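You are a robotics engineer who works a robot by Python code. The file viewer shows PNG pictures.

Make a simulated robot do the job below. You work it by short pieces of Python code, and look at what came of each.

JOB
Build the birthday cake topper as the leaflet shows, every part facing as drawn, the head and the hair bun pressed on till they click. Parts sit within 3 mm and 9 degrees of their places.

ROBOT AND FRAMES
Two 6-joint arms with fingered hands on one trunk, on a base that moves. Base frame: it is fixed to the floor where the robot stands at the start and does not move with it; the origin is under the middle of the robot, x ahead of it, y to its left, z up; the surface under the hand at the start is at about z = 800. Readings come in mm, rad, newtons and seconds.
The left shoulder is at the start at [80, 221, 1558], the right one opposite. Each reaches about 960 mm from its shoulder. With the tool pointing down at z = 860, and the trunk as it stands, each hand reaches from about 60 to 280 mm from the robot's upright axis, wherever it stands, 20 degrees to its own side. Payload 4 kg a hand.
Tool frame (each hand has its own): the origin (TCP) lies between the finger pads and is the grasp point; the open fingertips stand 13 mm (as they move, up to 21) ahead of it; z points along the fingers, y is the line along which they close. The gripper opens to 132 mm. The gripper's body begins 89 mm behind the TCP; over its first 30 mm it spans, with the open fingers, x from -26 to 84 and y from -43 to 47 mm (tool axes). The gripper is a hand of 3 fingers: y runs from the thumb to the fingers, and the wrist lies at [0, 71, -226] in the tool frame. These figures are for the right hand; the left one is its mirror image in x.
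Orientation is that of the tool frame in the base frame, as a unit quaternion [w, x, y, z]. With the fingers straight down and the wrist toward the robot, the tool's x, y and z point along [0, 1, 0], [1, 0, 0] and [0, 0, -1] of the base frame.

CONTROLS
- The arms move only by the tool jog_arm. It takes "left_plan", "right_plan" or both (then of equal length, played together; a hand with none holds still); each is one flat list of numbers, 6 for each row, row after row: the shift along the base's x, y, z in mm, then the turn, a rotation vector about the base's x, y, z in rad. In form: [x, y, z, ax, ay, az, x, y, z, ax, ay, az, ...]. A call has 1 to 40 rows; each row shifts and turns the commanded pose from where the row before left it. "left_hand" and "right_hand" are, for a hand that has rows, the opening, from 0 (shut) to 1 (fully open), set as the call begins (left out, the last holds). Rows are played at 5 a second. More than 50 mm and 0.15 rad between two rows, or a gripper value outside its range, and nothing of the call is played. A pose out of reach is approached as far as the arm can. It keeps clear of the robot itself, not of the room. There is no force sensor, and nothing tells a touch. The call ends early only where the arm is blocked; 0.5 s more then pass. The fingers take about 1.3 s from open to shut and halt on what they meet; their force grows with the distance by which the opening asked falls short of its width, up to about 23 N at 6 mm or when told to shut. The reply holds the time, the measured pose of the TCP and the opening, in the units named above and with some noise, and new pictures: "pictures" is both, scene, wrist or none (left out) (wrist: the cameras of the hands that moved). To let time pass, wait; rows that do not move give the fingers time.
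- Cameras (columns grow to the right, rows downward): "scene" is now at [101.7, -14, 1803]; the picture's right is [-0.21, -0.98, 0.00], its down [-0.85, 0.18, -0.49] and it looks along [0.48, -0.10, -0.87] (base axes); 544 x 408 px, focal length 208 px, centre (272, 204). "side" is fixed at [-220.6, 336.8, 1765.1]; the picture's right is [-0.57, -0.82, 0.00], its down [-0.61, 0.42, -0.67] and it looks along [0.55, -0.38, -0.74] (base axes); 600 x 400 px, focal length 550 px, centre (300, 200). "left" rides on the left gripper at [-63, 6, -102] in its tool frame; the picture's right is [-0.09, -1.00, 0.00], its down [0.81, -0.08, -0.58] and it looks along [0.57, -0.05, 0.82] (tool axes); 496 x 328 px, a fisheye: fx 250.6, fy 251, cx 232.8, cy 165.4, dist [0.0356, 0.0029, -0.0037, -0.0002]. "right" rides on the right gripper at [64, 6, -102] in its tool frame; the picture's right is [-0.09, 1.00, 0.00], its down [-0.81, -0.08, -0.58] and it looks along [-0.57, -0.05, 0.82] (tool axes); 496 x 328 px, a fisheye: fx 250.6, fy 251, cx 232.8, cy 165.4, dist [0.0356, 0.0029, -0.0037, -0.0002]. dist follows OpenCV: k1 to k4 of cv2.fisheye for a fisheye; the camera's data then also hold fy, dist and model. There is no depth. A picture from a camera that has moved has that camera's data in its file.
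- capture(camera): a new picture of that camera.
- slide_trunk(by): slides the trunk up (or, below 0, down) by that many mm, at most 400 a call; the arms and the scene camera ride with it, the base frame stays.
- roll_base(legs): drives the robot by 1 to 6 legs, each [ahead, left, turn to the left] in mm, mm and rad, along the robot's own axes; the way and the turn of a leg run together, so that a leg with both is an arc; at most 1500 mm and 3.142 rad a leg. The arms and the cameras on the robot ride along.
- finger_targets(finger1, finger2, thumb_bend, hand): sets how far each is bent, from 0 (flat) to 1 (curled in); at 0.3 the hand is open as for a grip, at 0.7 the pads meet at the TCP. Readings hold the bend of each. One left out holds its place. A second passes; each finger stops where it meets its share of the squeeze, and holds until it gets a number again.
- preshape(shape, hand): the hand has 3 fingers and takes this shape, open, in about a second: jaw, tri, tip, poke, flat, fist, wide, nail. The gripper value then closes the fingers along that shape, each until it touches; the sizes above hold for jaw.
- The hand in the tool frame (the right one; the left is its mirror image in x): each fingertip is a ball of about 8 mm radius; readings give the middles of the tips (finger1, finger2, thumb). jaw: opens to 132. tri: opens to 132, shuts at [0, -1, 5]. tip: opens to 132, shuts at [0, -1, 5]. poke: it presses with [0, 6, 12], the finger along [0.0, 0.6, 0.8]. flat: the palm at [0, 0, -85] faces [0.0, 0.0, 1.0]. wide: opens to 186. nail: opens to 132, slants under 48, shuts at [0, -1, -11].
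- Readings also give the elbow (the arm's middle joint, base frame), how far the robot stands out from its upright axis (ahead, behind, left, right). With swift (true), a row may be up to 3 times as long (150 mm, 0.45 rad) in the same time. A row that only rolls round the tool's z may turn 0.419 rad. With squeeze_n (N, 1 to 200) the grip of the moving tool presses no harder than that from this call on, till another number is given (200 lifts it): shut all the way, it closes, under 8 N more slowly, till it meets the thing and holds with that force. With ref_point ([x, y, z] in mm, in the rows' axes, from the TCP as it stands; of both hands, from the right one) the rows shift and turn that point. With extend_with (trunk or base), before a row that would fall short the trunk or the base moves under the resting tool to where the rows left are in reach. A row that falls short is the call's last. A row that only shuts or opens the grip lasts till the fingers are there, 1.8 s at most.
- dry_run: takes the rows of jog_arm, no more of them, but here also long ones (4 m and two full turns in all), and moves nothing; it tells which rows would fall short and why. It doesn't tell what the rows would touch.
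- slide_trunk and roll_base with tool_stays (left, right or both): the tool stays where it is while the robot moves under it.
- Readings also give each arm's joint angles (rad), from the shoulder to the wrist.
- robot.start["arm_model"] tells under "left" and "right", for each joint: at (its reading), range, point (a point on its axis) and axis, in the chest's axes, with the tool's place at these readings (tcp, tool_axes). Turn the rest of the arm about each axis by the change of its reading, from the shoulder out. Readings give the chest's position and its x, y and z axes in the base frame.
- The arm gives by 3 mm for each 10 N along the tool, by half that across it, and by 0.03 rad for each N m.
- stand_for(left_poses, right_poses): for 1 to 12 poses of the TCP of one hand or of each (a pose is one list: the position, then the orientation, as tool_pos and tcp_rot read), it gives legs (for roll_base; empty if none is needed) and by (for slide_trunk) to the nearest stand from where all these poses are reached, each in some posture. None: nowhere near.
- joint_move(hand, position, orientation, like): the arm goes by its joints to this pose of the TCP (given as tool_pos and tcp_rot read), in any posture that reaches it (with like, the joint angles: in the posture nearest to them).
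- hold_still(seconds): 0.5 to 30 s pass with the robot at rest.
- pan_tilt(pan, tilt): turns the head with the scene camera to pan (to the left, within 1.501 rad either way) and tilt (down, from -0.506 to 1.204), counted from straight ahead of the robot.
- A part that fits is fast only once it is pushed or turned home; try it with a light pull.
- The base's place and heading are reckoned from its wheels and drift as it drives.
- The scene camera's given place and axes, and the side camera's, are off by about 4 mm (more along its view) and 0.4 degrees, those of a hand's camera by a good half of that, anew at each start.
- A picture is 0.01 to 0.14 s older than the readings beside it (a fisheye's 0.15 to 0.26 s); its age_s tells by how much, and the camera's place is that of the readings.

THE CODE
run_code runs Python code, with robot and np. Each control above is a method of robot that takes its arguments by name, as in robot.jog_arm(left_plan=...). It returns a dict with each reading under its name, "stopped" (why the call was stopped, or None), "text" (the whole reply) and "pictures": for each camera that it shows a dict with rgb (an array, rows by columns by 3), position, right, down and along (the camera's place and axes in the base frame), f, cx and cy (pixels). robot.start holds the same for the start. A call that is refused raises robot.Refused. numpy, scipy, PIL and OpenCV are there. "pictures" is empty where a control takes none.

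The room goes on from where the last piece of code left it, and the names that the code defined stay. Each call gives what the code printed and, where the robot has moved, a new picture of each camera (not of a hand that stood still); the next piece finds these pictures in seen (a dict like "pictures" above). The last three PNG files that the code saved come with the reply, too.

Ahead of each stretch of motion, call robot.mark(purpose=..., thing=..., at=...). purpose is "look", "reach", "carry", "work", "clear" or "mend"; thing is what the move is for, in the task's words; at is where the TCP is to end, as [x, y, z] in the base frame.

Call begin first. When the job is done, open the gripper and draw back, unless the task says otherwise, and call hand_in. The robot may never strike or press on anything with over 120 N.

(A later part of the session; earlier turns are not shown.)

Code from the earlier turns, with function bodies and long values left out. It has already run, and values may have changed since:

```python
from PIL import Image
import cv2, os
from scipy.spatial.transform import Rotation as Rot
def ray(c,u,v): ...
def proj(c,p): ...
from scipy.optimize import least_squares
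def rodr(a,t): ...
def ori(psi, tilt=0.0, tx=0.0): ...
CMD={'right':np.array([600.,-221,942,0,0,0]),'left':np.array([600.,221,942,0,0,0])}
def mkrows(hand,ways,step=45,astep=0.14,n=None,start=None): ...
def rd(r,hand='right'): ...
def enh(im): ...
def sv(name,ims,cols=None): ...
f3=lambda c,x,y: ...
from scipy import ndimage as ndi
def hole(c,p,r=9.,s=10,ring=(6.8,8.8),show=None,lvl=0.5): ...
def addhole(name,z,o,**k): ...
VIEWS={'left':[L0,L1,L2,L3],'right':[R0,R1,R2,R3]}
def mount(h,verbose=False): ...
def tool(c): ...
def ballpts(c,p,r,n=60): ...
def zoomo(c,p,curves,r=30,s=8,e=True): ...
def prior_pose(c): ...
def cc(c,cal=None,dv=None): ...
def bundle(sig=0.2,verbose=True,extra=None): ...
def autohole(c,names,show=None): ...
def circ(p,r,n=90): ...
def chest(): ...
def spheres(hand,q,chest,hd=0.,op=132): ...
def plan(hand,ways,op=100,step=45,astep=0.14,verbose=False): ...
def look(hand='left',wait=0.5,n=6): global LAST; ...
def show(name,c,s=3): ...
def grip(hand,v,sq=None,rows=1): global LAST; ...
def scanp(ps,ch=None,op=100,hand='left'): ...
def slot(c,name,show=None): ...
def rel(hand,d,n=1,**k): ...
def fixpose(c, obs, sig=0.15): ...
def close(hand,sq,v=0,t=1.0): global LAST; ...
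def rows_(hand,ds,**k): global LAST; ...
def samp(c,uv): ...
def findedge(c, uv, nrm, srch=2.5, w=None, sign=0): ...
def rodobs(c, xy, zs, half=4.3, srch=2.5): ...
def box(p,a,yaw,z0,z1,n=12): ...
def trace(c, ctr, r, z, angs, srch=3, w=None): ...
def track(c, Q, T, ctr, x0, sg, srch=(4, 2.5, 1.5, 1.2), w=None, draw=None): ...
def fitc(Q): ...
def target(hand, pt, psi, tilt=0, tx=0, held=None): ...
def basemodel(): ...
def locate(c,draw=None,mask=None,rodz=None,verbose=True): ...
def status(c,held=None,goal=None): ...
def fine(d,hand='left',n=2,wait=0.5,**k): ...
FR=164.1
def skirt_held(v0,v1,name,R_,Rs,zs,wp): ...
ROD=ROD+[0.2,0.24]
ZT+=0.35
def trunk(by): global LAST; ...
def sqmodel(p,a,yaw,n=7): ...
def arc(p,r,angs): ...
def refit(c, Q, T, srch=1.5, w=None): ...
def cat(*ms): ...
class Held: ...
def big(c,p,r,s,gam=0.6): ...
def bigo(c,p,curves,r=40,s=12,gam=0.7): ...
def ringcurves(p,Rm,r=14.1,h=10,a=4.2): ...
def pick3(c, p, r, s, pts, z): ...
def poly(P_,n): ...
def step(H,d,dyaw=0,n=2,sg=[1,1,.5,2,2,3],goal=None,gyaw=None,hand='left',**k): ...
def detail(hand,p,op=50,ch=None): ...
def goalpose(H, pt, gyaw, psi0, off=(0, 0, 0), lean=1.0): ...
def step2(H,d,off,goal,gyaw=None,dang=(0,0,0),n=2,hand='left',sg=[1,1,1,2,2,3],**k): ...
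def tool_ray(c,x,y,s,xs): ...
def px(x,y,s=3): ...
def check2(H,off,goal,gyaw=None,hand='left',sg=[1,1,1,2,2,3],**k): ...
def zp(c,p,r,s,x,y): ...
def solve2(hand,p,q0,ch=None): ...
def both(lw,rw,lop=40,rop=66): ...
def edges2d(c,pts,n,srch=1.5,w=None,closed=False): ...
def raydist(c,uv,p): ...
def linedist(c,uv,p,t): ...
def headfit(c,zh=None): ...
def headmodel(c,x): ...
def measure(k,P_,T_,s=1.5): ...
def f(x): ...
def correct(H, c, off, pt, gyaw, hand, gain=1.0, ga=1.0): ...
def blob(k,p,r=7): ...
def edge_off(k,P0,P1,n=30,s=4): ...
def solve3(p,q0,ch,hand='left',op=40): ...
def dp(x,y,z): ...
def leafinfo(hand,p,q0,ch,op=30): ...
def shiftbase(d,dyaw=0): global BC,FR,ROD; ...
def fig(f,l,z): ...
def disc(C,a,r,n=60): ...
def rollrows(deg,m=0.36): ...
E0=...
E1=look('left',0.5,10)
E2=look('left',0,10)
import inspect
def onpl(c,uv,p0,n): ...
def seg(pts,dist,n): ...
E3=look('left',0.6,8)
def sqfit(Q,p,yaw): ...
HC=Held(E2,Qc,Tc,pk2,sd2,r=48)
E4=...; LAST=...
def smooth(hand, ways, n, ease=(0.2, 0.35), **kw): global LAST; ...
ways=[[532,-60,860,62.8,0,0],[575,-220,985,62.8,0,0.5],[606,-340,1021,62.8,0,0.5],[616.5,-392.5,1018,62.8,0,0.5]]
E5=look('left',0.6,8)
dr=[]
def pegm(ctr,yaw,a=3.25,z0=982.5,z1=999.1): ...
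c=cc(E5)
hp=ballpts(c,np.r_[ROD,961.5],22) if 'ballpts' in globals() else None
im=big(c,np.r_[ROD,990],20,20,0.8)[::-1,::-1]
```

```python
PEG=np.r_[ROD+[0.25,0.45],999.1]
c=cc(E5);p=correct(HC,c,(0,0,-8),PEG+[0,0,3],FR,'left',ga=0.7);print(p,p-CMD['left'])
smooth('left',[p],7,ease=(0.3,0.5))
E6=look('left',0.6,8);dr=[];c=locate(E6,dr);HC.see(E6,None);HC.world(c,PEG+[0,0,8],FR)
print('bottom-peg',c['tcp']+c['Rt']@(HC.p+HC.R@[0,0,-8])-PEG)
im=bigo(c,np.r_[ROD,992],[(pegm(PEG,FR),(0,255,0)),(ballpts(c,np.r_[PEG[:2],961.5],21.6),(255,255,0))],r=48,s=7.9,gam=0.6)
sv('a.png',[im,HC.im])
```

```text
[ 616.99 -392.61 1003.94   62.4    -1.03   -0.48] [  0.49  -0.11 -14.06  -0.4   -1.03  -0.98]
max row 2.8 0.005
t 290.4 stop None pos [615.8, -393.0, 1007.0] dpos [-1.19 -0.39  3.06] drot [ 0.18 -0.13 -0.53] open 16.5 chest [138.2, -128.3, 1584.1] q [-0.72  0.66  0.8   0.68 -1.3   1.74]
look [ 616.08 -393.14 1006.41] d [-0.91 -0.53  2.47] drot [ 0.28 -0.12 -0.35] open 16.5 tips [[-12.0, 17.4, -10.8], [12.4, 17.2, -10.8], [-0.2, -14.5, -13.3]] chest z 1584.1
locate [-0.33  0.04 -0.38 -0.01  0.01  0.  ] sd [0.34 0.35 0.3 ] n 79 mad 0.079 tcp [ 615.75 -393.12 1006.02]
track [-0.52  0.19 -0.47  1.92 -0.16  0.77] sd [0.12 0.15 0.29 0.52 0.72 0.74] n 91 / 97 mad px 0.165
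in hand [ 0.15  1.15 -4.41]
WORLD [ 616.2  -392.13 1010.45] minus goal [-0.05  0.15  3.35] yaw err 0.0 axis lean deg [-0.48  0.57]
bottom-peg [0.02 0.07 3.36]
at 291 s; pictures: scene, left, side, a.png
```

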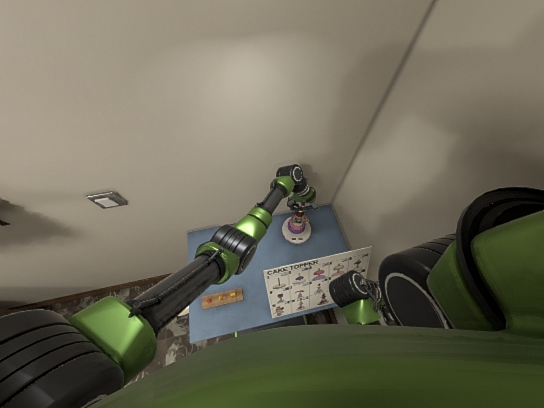

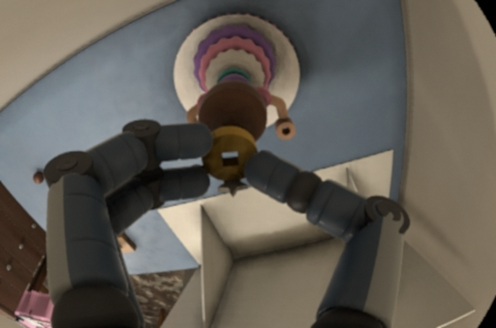

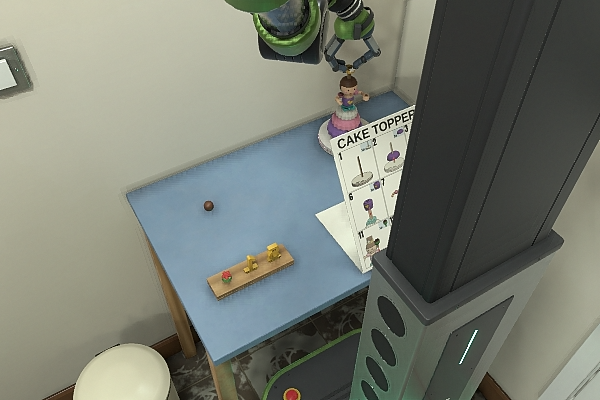

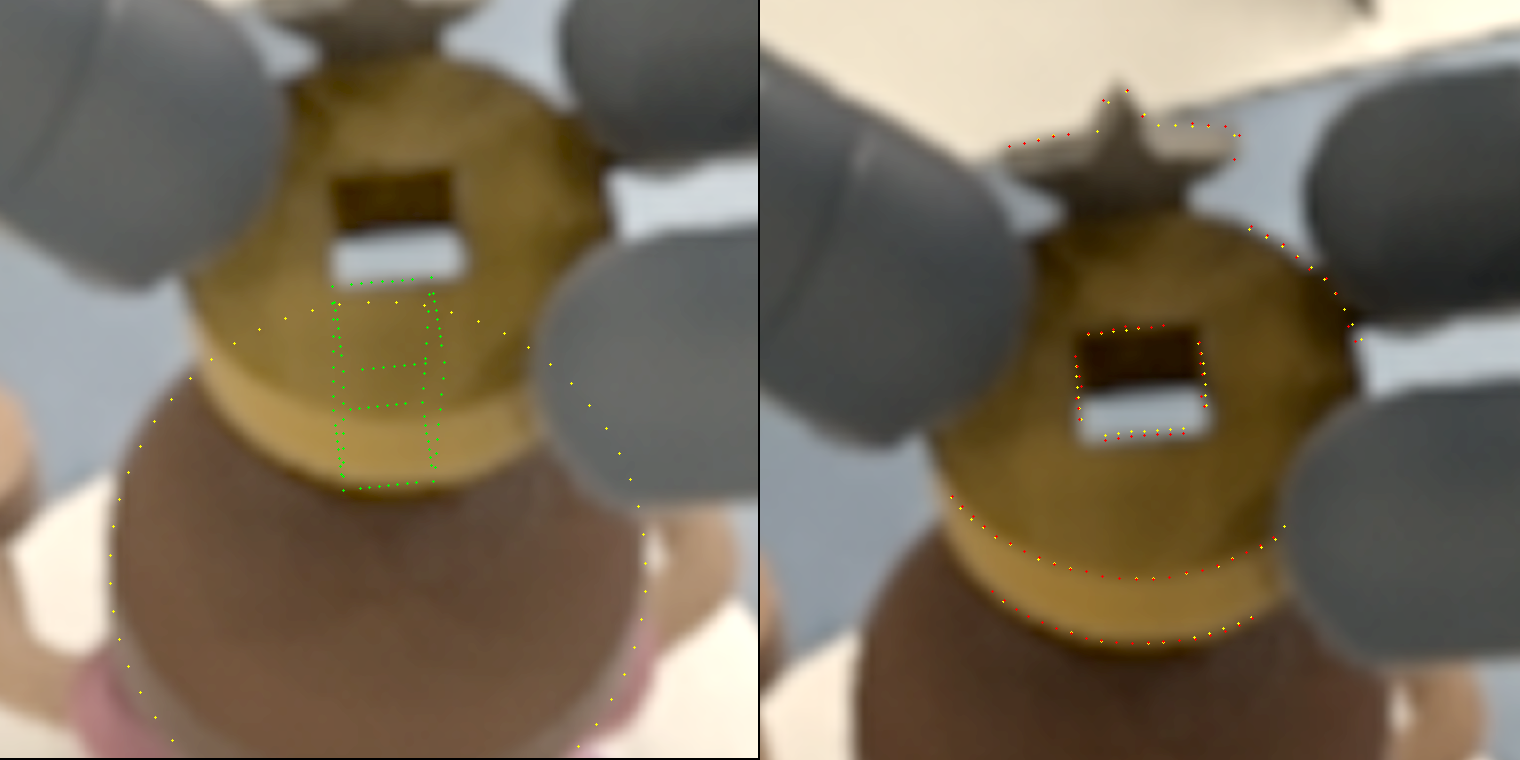

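```python
def crownlook(tag='a.png'):
    v=look('left',0.6,10);dr=[];c=locate(v,dr);HC.see(v,None);HC.world(c,PEG+[0,0,8],FR)
    print('bottom-peg',c['tcp']+c['Rt']@(HC.p+HC.R@[0,0,-8])-PEG)
    p=c['tcp']+c['Rt']@HC.p
    im=bigo(c,p,[(sqmodel(PEG,3.4,FR)[0],(0,255,0))],r=16,s=23.7,gam=0.7)
    sv(tag,[im,HC.im]);return v
rows_('left',[(0,0,-1.2),(0,0,-1.3),(0,0,-1),(0,0,-1)])
E7=crownlook()
```

```text
t 292.2 stop None pos [614.2, -392.7, 1001.2] dpos [-2.79 -0.09  1.76] drot [ 0.29 -0.16 -0.42] open 16.5 chest [138.2, -128.3, 1584.1] q [-0.72  0.66  0.78  0.69 -1.29  1.73]
look [ 615.17 -392.89 1001.29] d [-1.83 -0.28  1.85] drot [ 0.22 -0.13 -0.46] open 16.5 tips [[-12.0, 17.4, -10.8], [12.4, 17.2, -10.8], [-0.2, -14.5, -13.3]] chest z 1584.1
locate [-0.12 -0.22  0.19 -0.02  0.    0.  ] sd [0.33 0.36 0.29] n 81 mad 0.085 tcp [ 615.04 -393.15 1001.47]
track [-0.62  0.53  0.13  2.06 -0.74  1.11] sd [0.13 0.17 0.34 0.53 0.78 0.75] n 86 / 97 mad px 0.157
in hand [-0.19  1.08 -5.02]
WORLD [ 615.76 -392.38 1006.5 ] minus goal [-0.49 -0.1  -0.6 ] yaw err 0.25 axis lean deg [-0.1   1.08]
bottom-peg [-0.47 -0.25 -0.6 ]
at 293 s; pictures: scene, left, side, a.png
```

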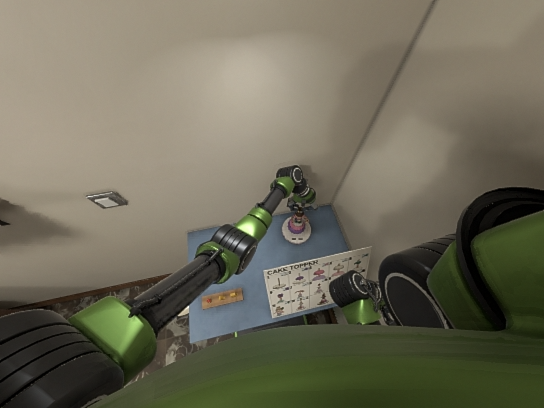

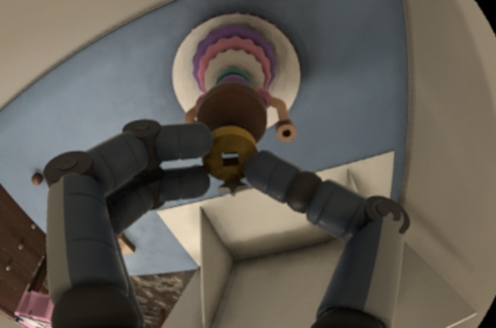

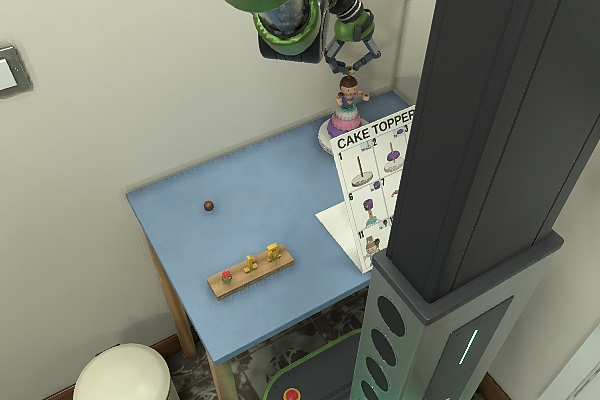

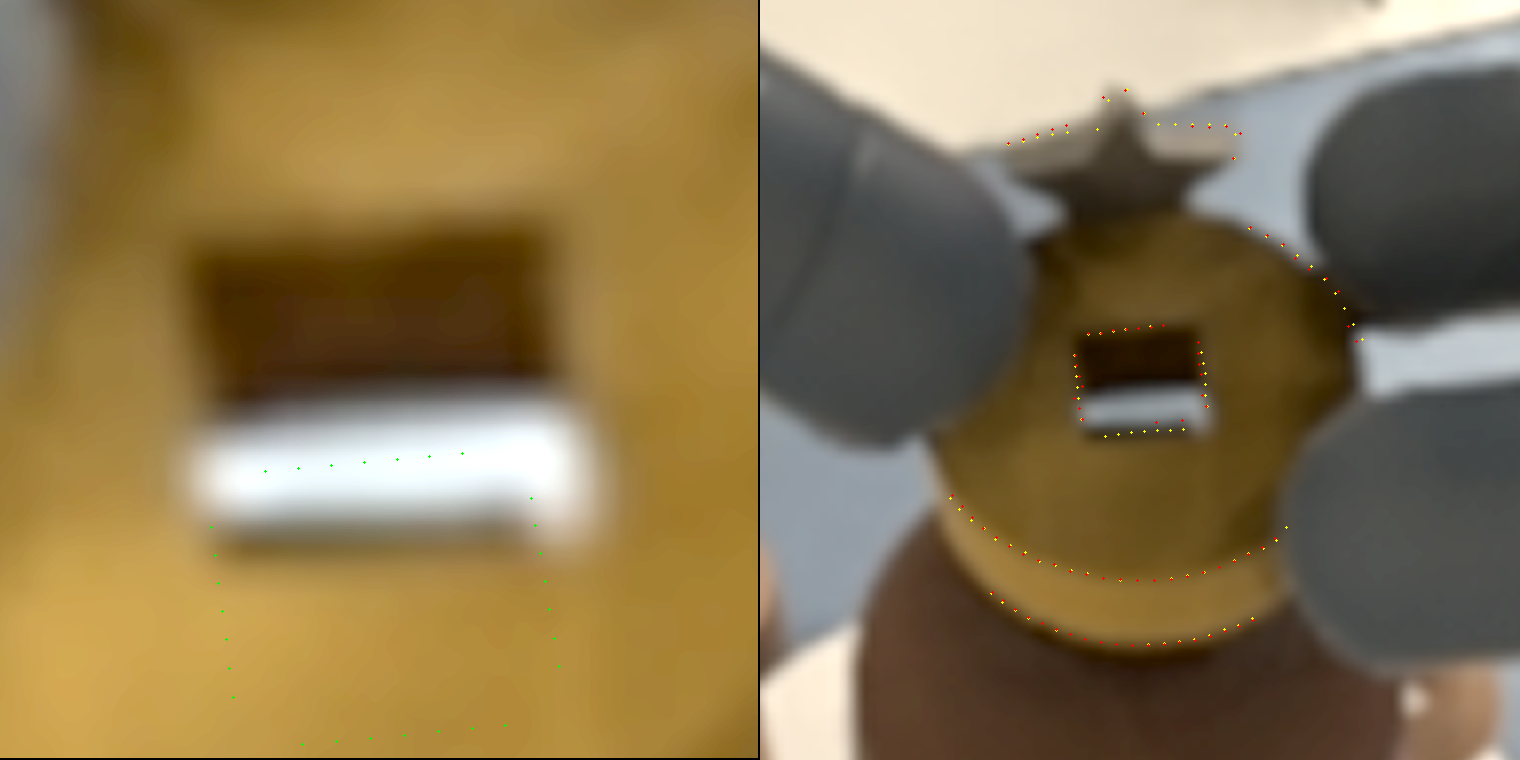

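```python
rows_('left',[(0.55,-0.15,-0.5),(0,0,-1),(0,0,-1),(0,0,-1)])
E8=crownlook()
```

```text
t 293.9 stop None pos [616.7, -393.8, 998.4] dpos [-0.84 -1.04  2.46] drot [ 0.29 -0.16 -0.42] open 16.5 chest [138.1, -128.3, 1584.1] q [-0.72  0.67  0.76  0.69 -1.28  1.72]
look [ 616.34 -393.64  998.12] d [-1.21 -0.88  2.18] drot [ 0.25 -0.17 -0.41] open 16.5 tips [[-12.0, 17.4, -10.8], [12.4, 17.2, -10.8], [-0.2, -14.5, -13.3]] chest z 1584.1
locate [-0.73  0.49  0.23  0.01  0.03 -0.  ] sd [0.37 0.35 0.28] n 82 mad 0.079 tcp [ 615.56 -393.14  998.39]
track [-0.68  0.43 -0.05  1.59  0.21  1.25] sd [0.1  0.15 0.3  0.51 0.79 0.72] n 87 / 97 mad px 0.112
in hand [-0.13  1.18 -4.84]
WORLD [ 616.28 -392.26 1003.24] minus goal [ 0.03  0.02 -3.86] yaw err 0.42 axis lean deg [-0.63  0.1 ]
bottom-peg [ 0.12  0.   -3.86]
at 295 s; pictures: scene, left, side, a.png
```

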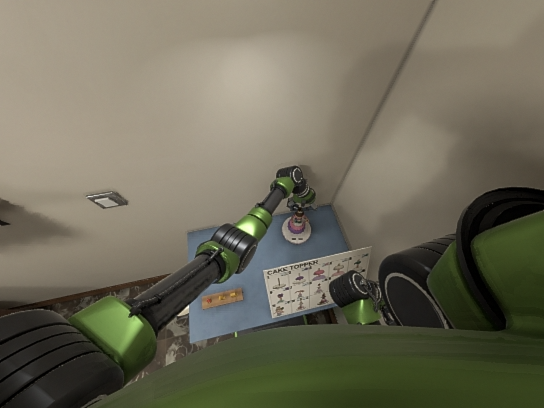

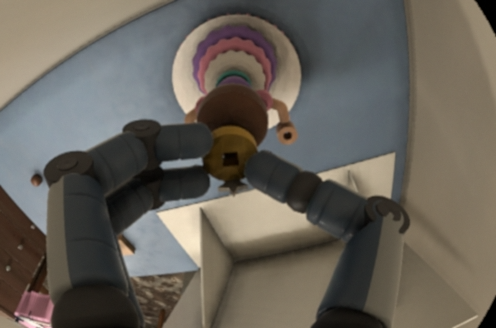

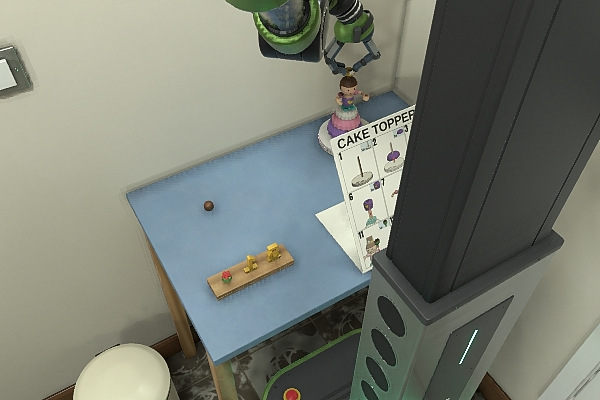

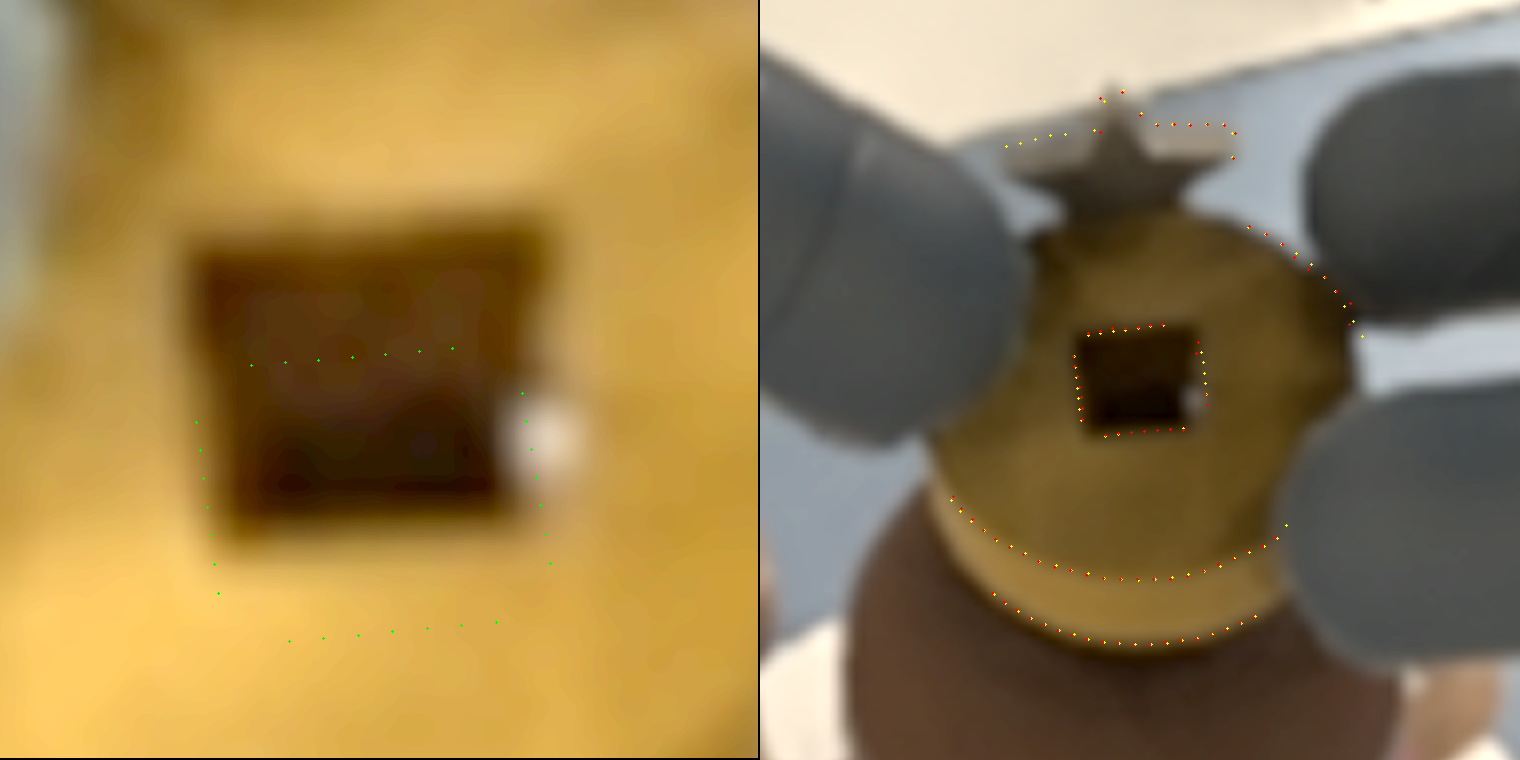

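```python
rows_('left',[(-0.1,-0.2,-1),(0,0,-1.5),(0,0,-1.5),(0,0,-1.5),(0,0,-1.5),(0,0,-1.5),(0,0,-1),(0,0,-1)])
E9=crownlook()
```

```text
t 296.7 stop None pos [615.9, -392.8, 988.3] dpos [-1.54  0.16  2.86] drot [ 0.29 -0.16 -0.42] open 16.5 chest [138.2, -128.2, 1584.1] q [-0.72  0.69  0.69  0.7  -1.24  1.69]
look [ 615.89 -392.84  987.65] d [-1.55  0.12  2.21] drot [ 0.26 -0.12 -0.4 ] open 16.5 tips [[-12.0, 17.4, -10.8], [12.4, 17.2, -10.8], [-0.2, -14.5, -13.3]] chest z 1584.1
locate [ 0.23 -0.87 -0.01 -0.04 -0.01  0.  ] sd [0.32 0.44 0.26] n 83 mad 0.109 tcp [ 616.14 -393.79  987.61]
track [-0.51  0.43 -0.28  1.71  0.2   4.24] sd [0.11 0.17 0.32 0.59 0.83 1.06] n 77 / 97 mad px 0.176
in hand [-0.06  1.03 -4.61]
WORLD [ 616.72 -393.    992.23] minus goal [  0.47  -0.72 -14.87] yaw err 3.42 axis lean deg [-0.71  0.21]
bottom-peg [  0.57  -0.74 -14.87]
at 297 s; pictures: scene, left, side, a.png
```

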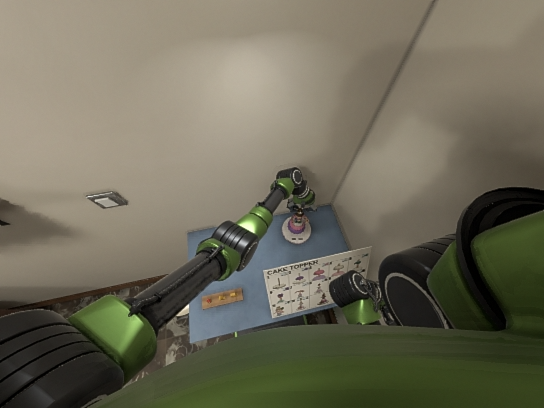

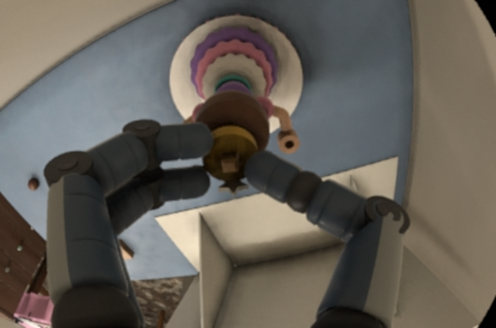

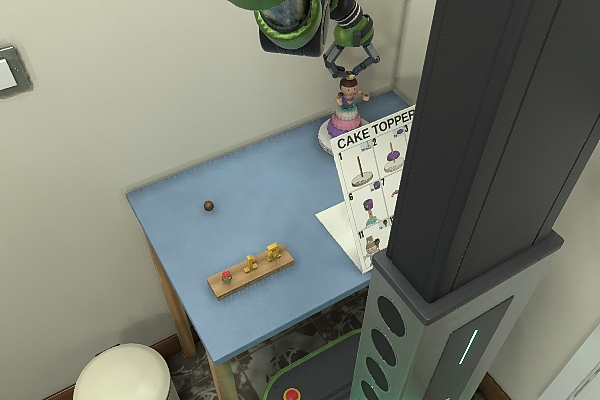

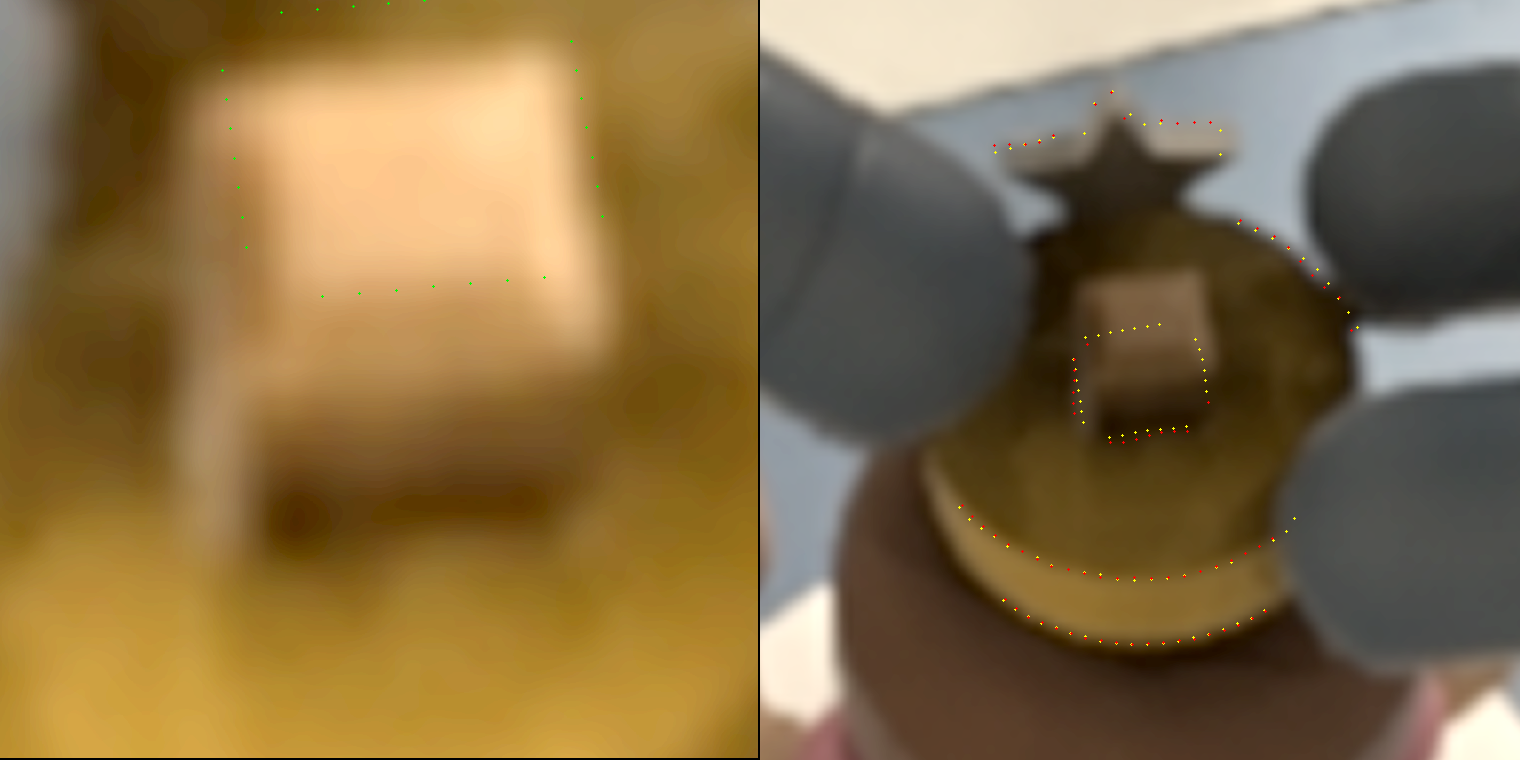

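```python
rows_('left',[(-0.2,0.3,-1),(0,0,-0.8),(0,0,-0.7)])
E10=look('left',0.5,6);c=locate(E10);HC.see(E10,None,sg=[1,1,1,1.5,1.5,1.5]);HC.world(c,PEG+[0,0,8],FR)
robot.mark(purpose='clear',thing='crown',at=[617,-393,1020])
grip('left',0.29,rows=1)
E11=look('left',0.5,8);c=locate(E11)
sv('a.png',[HC.im,big(c,np.r_[PEG[:2],990],48,7.9)[::-1,::-1]])
```

```text
t 298.3 stop None pos [614.3, -393.8, 984.1] dpos [-2.94 -1.14  1.16] drot [ 0.29 -0.16 -0.42] open 16.5 chest [138.1, -128.4, 1584.1] q [-0.72  0.69  0.68  0.7  -1.24  1.68]
look [ 615.09 -393.18  984.39] d [-2.16 -0.52  1.45] drot [ 0.29 -0.16 -0.45] open 16.5 tips [[-12.0, 17.4, -10.8], [12.4, 17.2, -10.8], [-0.2, -14.5, -13.3]] chest z 1584.1
locate [ 0.41 -0.35  0.92 -0.03 -0.01  0.  ] sd [0.33 0.37 0.29] n 83 mad 0.143 tcp [ 615.51 -393.59  985.29]
track [-0.33  0.19 -0.8   1.6  -0.21 -0.45] sd [0.15 0.18 0.39 0.6  0.8  0.84] n 85 / 97 mad px 0.232
in hand [ 0.24  0.98 -4.09]
WORLD [ 615.8  -392.7   989.39] minus goal [ -0.45  -0.42 -17.71] yaw err -1.31 axis lean deg [-0.29  0.36]
t 300.0 stop None pos [614.5, -393.6, 983.9] dpos [-2.74 -0.94  0.96] drot [ 0.29 -0.16 -0.42] open 37.5 chest [138.2, -128.3, 1584.1] q [-0.72  0.69  0.68  0.7  -1.23  1.68]
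[[-11.7, 27.0, -10.6], [11.9, 27.0, -10.8], [-0.8, -28.0, -11.3]] [0.63, 0.63, 0.48]
look [ 615.24 -392.98  984.34] d [-2.01 -0.32  1.4 ] drot [ 0.29 -0.16 -0.45] open 38.4 tips [[-11.7, 27.0, -10.6], [11.9, 27.0, -10.8], [-0.8, -28.0, -11.3]] chest z 1584.1
locate [ 0.44 -0.43  1.02 -0.03 -0.01  0.  ] sd [0.33 0.36 0.29] n 80 mad 0.087 tcp [ 615.69 -393.45  985.34]
at 301 s; pictures: scene, left, side, a.png
```

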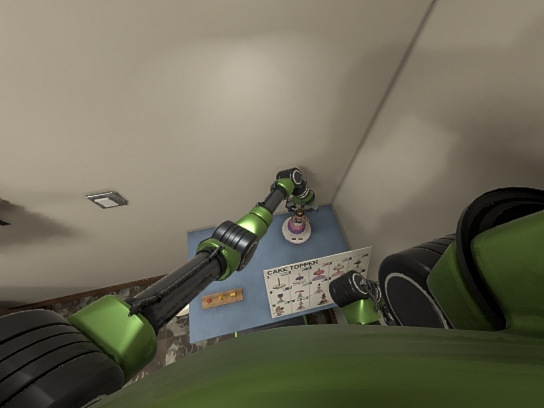

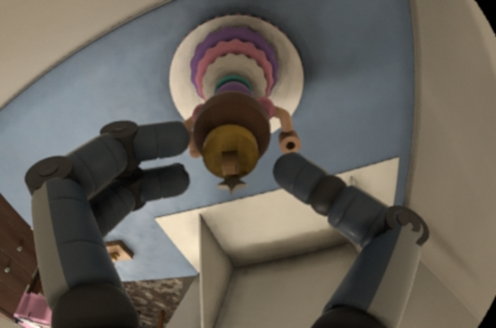

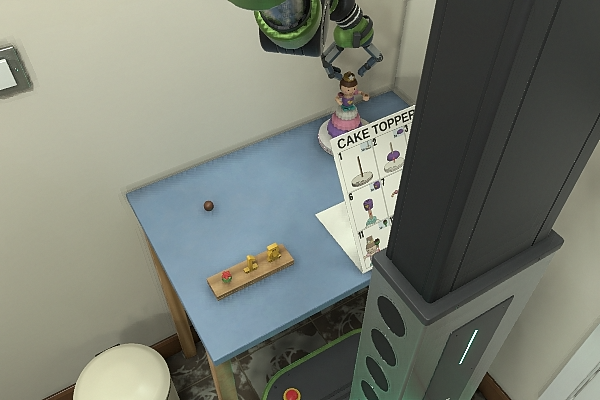

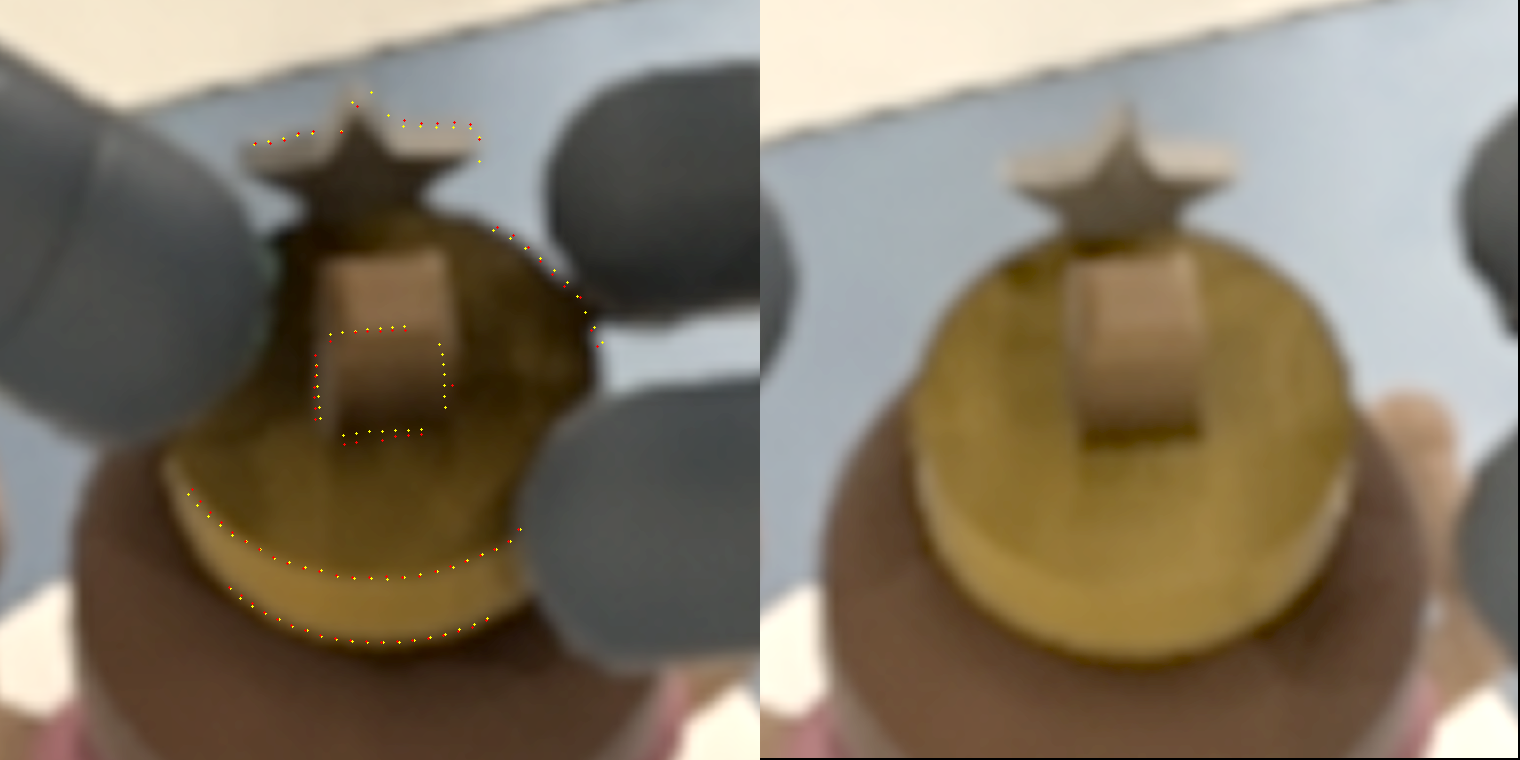

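```python
c=cc(E11)
HC.see(E11,None,sg=[1.5,1.5,2,1.5,1.5,1.5]);HC.world(c,PEG+[0,0,8],FR)
for z in (987,988,989,990):
    Q,T=trace(c,PEG,13.85,z,np.arange(0,360,6),2.5);print(z,fitc(Q))
ims=[]
for v in (E0,E1,E2,E3,E4):
    k=cc(v);print(k['position'].round(1),proj(k,np.array([591,26.5,808.6])))
    ims.append(bigo(k,np.array([591,26.5,808.6]),[(ballpts(k,np.array([591,26.5,808.6]),10.5),(0,255,0))],r=36,s=6.5))
ims.append(bigo(c,np.r_[PEG[:2],993],[(pegm(PEG,FR,3.4,989,998),(0,255,0))],r=18,s=13))
sv('a.png',ims,3)
import glob,os
print(sorted(glob.glob('*.png')))
```

```text
track [-0.7   0.3  -1.72  3.82 -4.44  0.81] sd [0.1  0.15 0.29 0.48 0.75 0.8 ] n 82 / 97 mad px 0.125
in hand [-0.03  1.26 -3.17]
WORLD [ 616.33 -392.42  988.53] minus goal [  0.08  -0.14 -18.57] yaw err -0.04 axis lean deg [1.93 4.56]
987 (array([ 615.54, -392.04,   13.74]), np.float64(0.12172721729925584))
988 (array([ 616.13, -392.31,   13.57]), np.float64(0.11169816149082124))
989 (array([ 616.72, -392.59,   13.43]), np.float64(0.09630375582540474))
990 (array([ 617.31, -392.88,   13.27]), np.float64(0.12677959263772998))
[485.9  14.9 942.2] [375.29 114.15]
[485.8  13.3 905.6] [408.5  142.25]
[489.9  16.7 905.4] [410.56 130.76]
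[489.1  17.6 918.3] [397.5 121.9]
[587.3 -64.4 918.6] [65.63 91.67]
['a.png', 'b.png', 'c.png']
at 301 s; pictures: a.png
```

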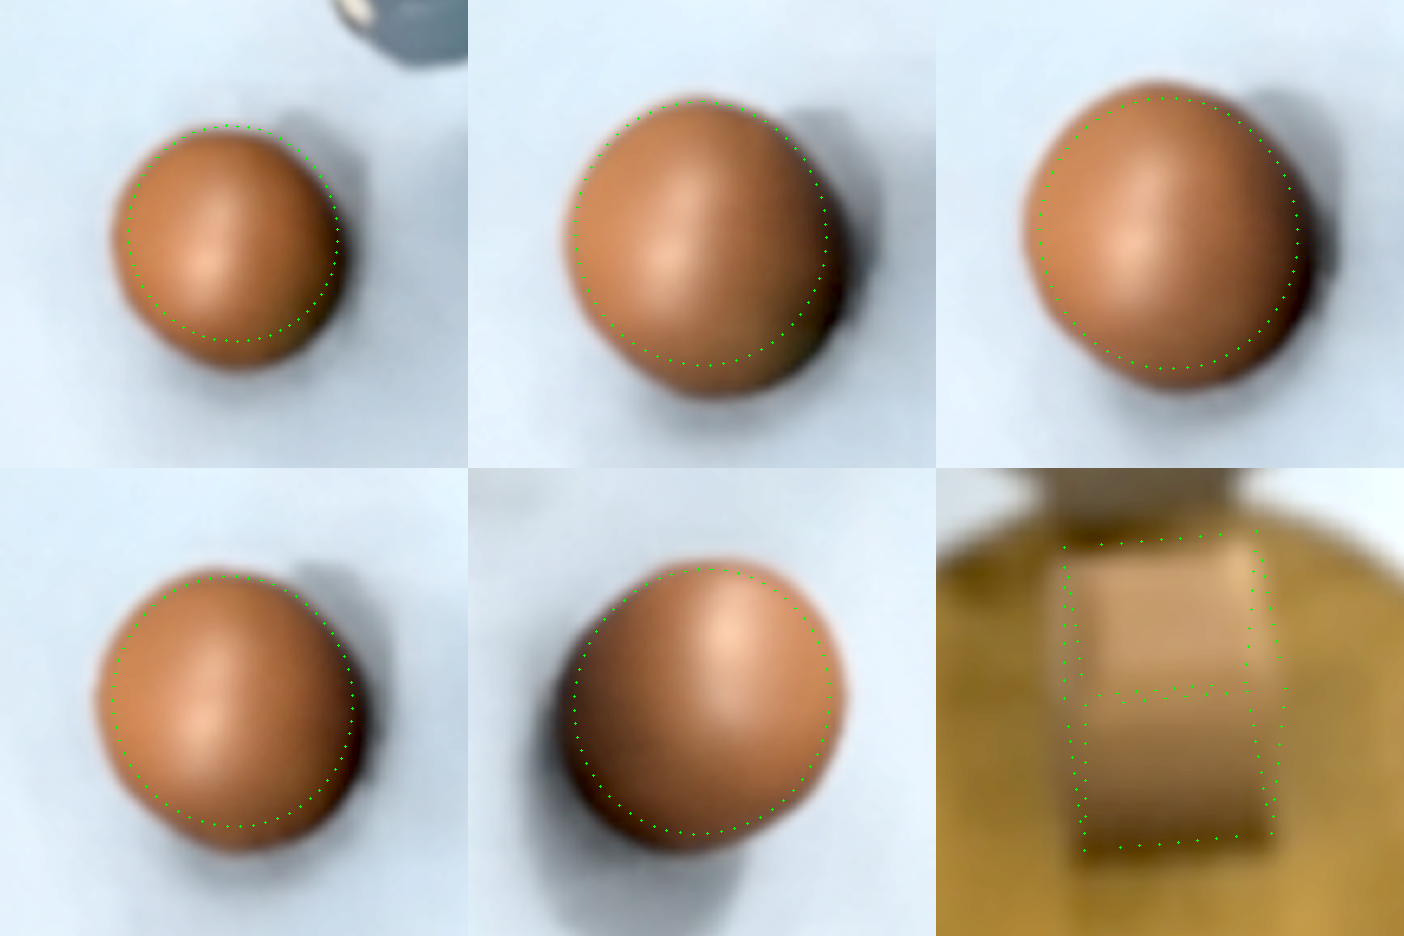

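```python
def silh(k,p,r0,n=48):
    uvc=proj(k,p);P=proj(k,ballpts(k,p,r0,n));nn=P-uvc;nn/=np.linalg.norm(nn,axis=1)[:,None]
    ts=np.arange(-6,6.01,0.25);out=[]
    for a,d in zip(P,nn):
        s=samp(k,a+ts[:,None]*d).astype(float);g=(s[:,2]-0.6*s[:,0]);gg=np.gradient(ndi.gaussian_filter1d(g,1.5));out.append(a+ts[gg.argmax()]*d)
    return np.array(out)
P0=np.array([591,26.5,808.6]);SB=[(cc(v),silh(cc(v),P0,11.5)) for v in (E0,E1,E2,E3,E4)]
def f(x):
    r=[]
    for i,(k,uv) in enumerate(SB):
        d=np.array([ray(k,*u) for u in uv]);S=np.array([1/x[3],1/x[3],1/x[4]]);o=(x[:3]+x[5+3*i:8+3*i]-k['position'])*S;d=d*S;d/=np.linalg.norm(d,axis=1)[:,None]
        r.append((np.linalg.norm(np.cross(d,o),axis=1)-1)*11.5/0.25)
    return np.r_[np.concatenate(r),x[5:]/0.6]
r=least_squares(f,np.r_[P0,11.5,11.5,np.zeros(15)],loss='cauchy');print(r.x[:5],r.x[5:].reshape(5,3),np.median(np.abs(r.fun))*0.25)
BUN=r.x[:3].copy()
print(len(VIEWS['right']),len(VIEWS['left']),VIEWS.keys())
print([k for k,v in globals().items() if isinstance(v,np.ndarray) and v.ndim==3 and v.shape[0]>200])
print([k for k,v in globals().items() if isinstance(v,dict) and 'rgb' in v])
ims=[cv2.resize(v['rgb'],(248,164)) for v in VIEWS['right'][:24]]
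sv('a.png',[np.asarray(i).astype(np.uint8) for i in ims],6)
```

```text
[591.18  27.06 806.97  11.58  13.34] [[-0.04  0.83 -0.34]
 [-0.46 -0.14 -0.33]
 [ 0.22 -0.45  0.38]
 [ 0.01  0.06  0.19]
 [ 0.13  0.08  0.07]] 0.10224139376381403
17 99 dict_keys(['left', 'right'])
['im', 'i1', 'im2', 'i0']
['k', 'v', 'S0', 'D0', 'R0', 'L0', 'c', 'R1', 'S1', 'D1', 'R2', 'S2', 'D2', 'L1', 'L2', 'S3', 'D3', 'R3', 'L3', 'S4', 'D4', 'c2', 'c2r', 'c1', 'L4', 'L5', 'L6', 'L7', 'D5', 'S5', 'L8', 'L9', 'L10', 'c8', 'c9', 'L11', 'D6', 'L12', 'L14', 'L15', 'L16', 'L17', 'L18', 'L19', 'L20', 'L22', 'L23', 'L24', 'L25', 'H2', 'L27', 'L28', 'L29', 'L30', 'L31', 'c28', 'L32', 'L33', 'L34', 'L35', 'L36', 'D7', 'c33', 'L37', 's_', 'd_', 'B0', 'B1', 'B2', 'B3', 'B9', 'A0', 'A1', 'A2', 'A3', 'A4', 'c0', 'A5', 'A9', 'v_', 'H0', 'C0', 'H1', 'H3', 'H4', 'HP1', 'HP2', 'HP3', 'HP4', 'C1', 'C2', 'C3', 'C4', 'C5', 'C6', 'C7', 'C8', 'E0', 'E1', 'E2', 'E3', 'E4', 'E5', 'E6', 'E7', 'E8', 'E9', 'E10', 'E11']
at 301 s; pictures: a.png
```

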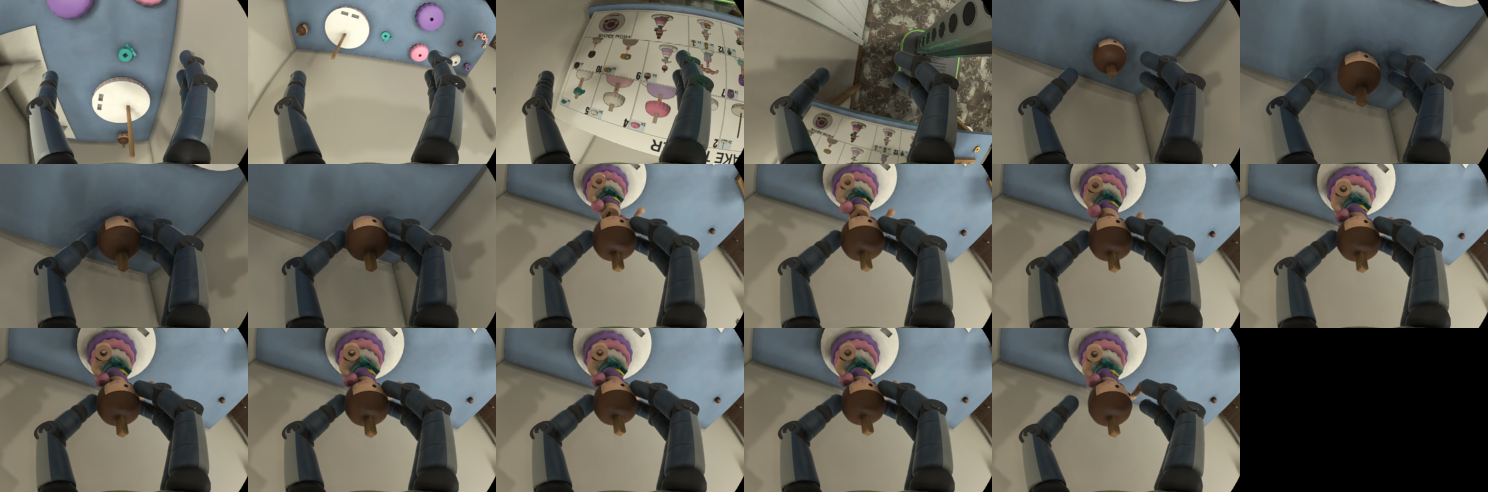

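```python
v=VIEWS['right'][2];im=np.asarray(v['rgb']).astype(np.uint8)[::-1,::-1]
Image.fromarray(enh(cv2.resize(np.ascontiguousarray(im[130:328,0:340]),None,fx=4.5,fy=4.5,interpolation=cv2.INTER_CUBIC))).save('a.png')
v=VIEWS['right'][3];im=np.asarray(v['rgb']).astype(np.uint8)[::-1,::-1]
Image.fromarray(enh(cv2.resize(np.ascontiguousarray(im[0:140,80:420]),None,fx=4.5,fy=4.5,interpolation=cv2.INTER_CUBIC))).save('b.png')
```

```text
at 301 s; pictures: a.png, b.png
```

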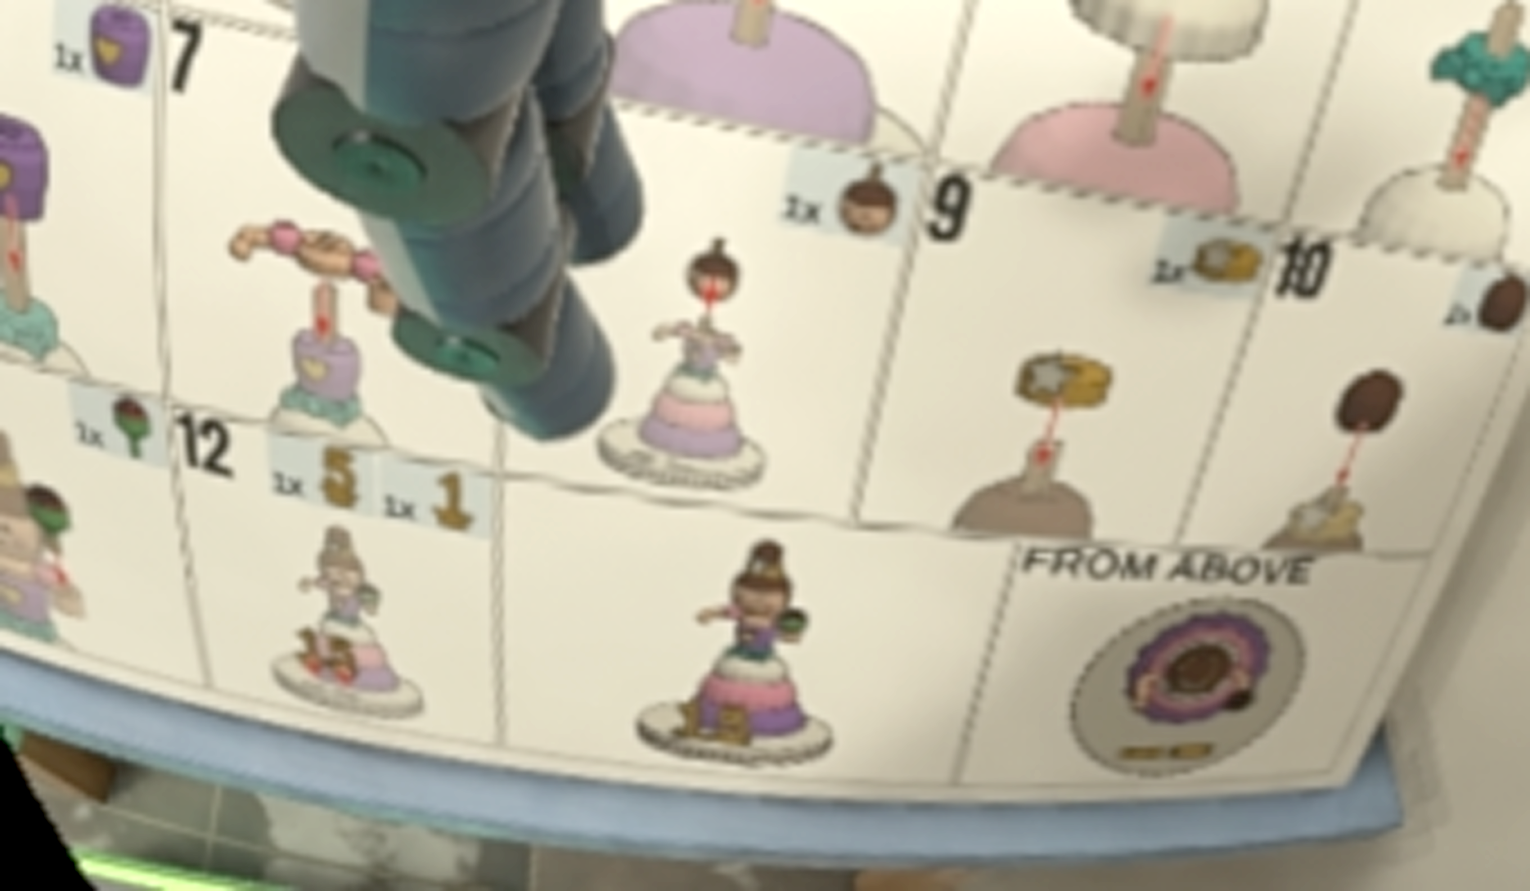

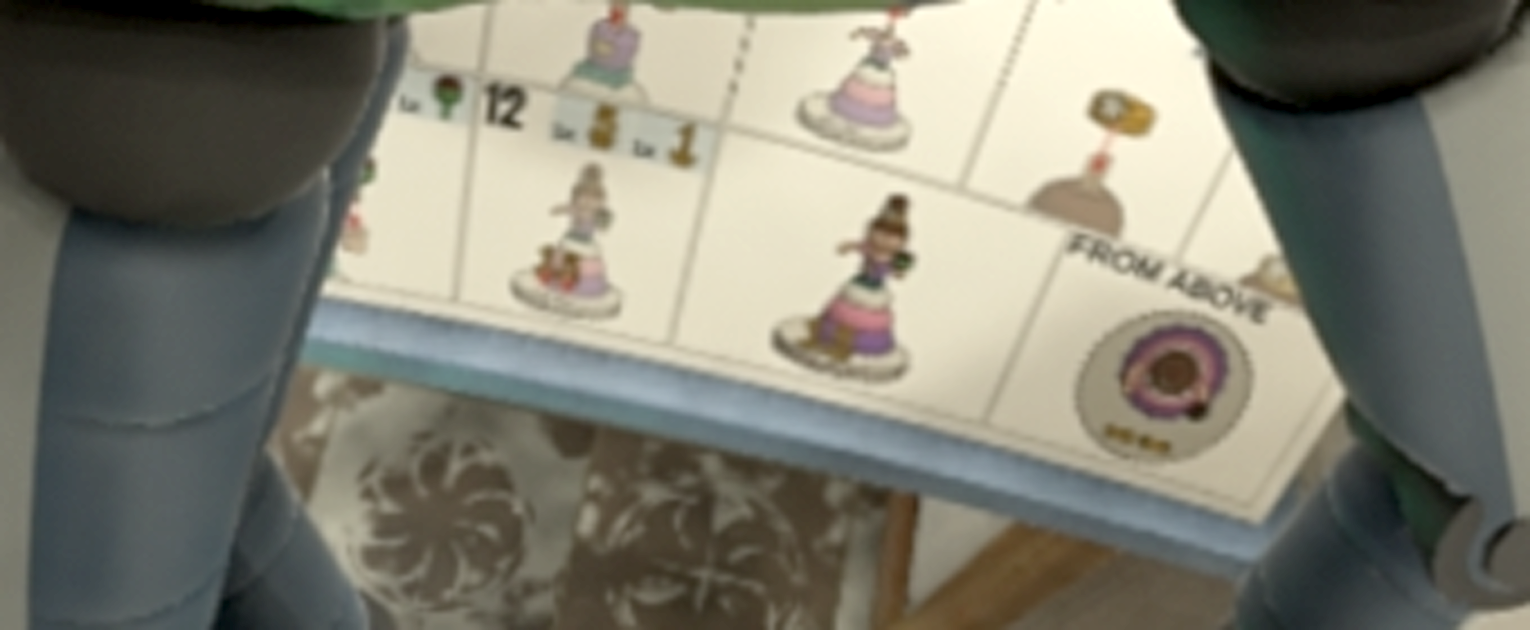

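```python
from matplotlib.path import Path as MP
dv=r.x[5:].reshape(5,3)
for z in np.arange(799.2,823,1.5):
    best=[]
    for i,(k,uv) in enumerate(SB):
        P=MP(uv);rr=0
        for R_ in np.arange(1,15,0.1):
            if P.contains_points(proj(k,arc(np.r_[BUN[:2],z]+dv[i],R_,np.arange(0,360,15))[0])).mean()>0.93: rr=R_
        best.append(rr)
    print(round(z-ZT,1),np.round(best,1))
for ps in (55,58,62.5,70): detail('left',[616,-392.5,1003,ps,0,0],40)
scanp([[591,27,815,ps,0,0] for ps in (30,45,60,75)],op=60)
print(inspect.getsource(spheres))
```

```text
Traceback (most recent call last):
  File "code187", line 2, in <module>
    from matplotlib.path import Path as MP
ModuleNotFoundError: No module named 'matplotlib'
at 301 s; pictures: none, as the robot has not moved
```

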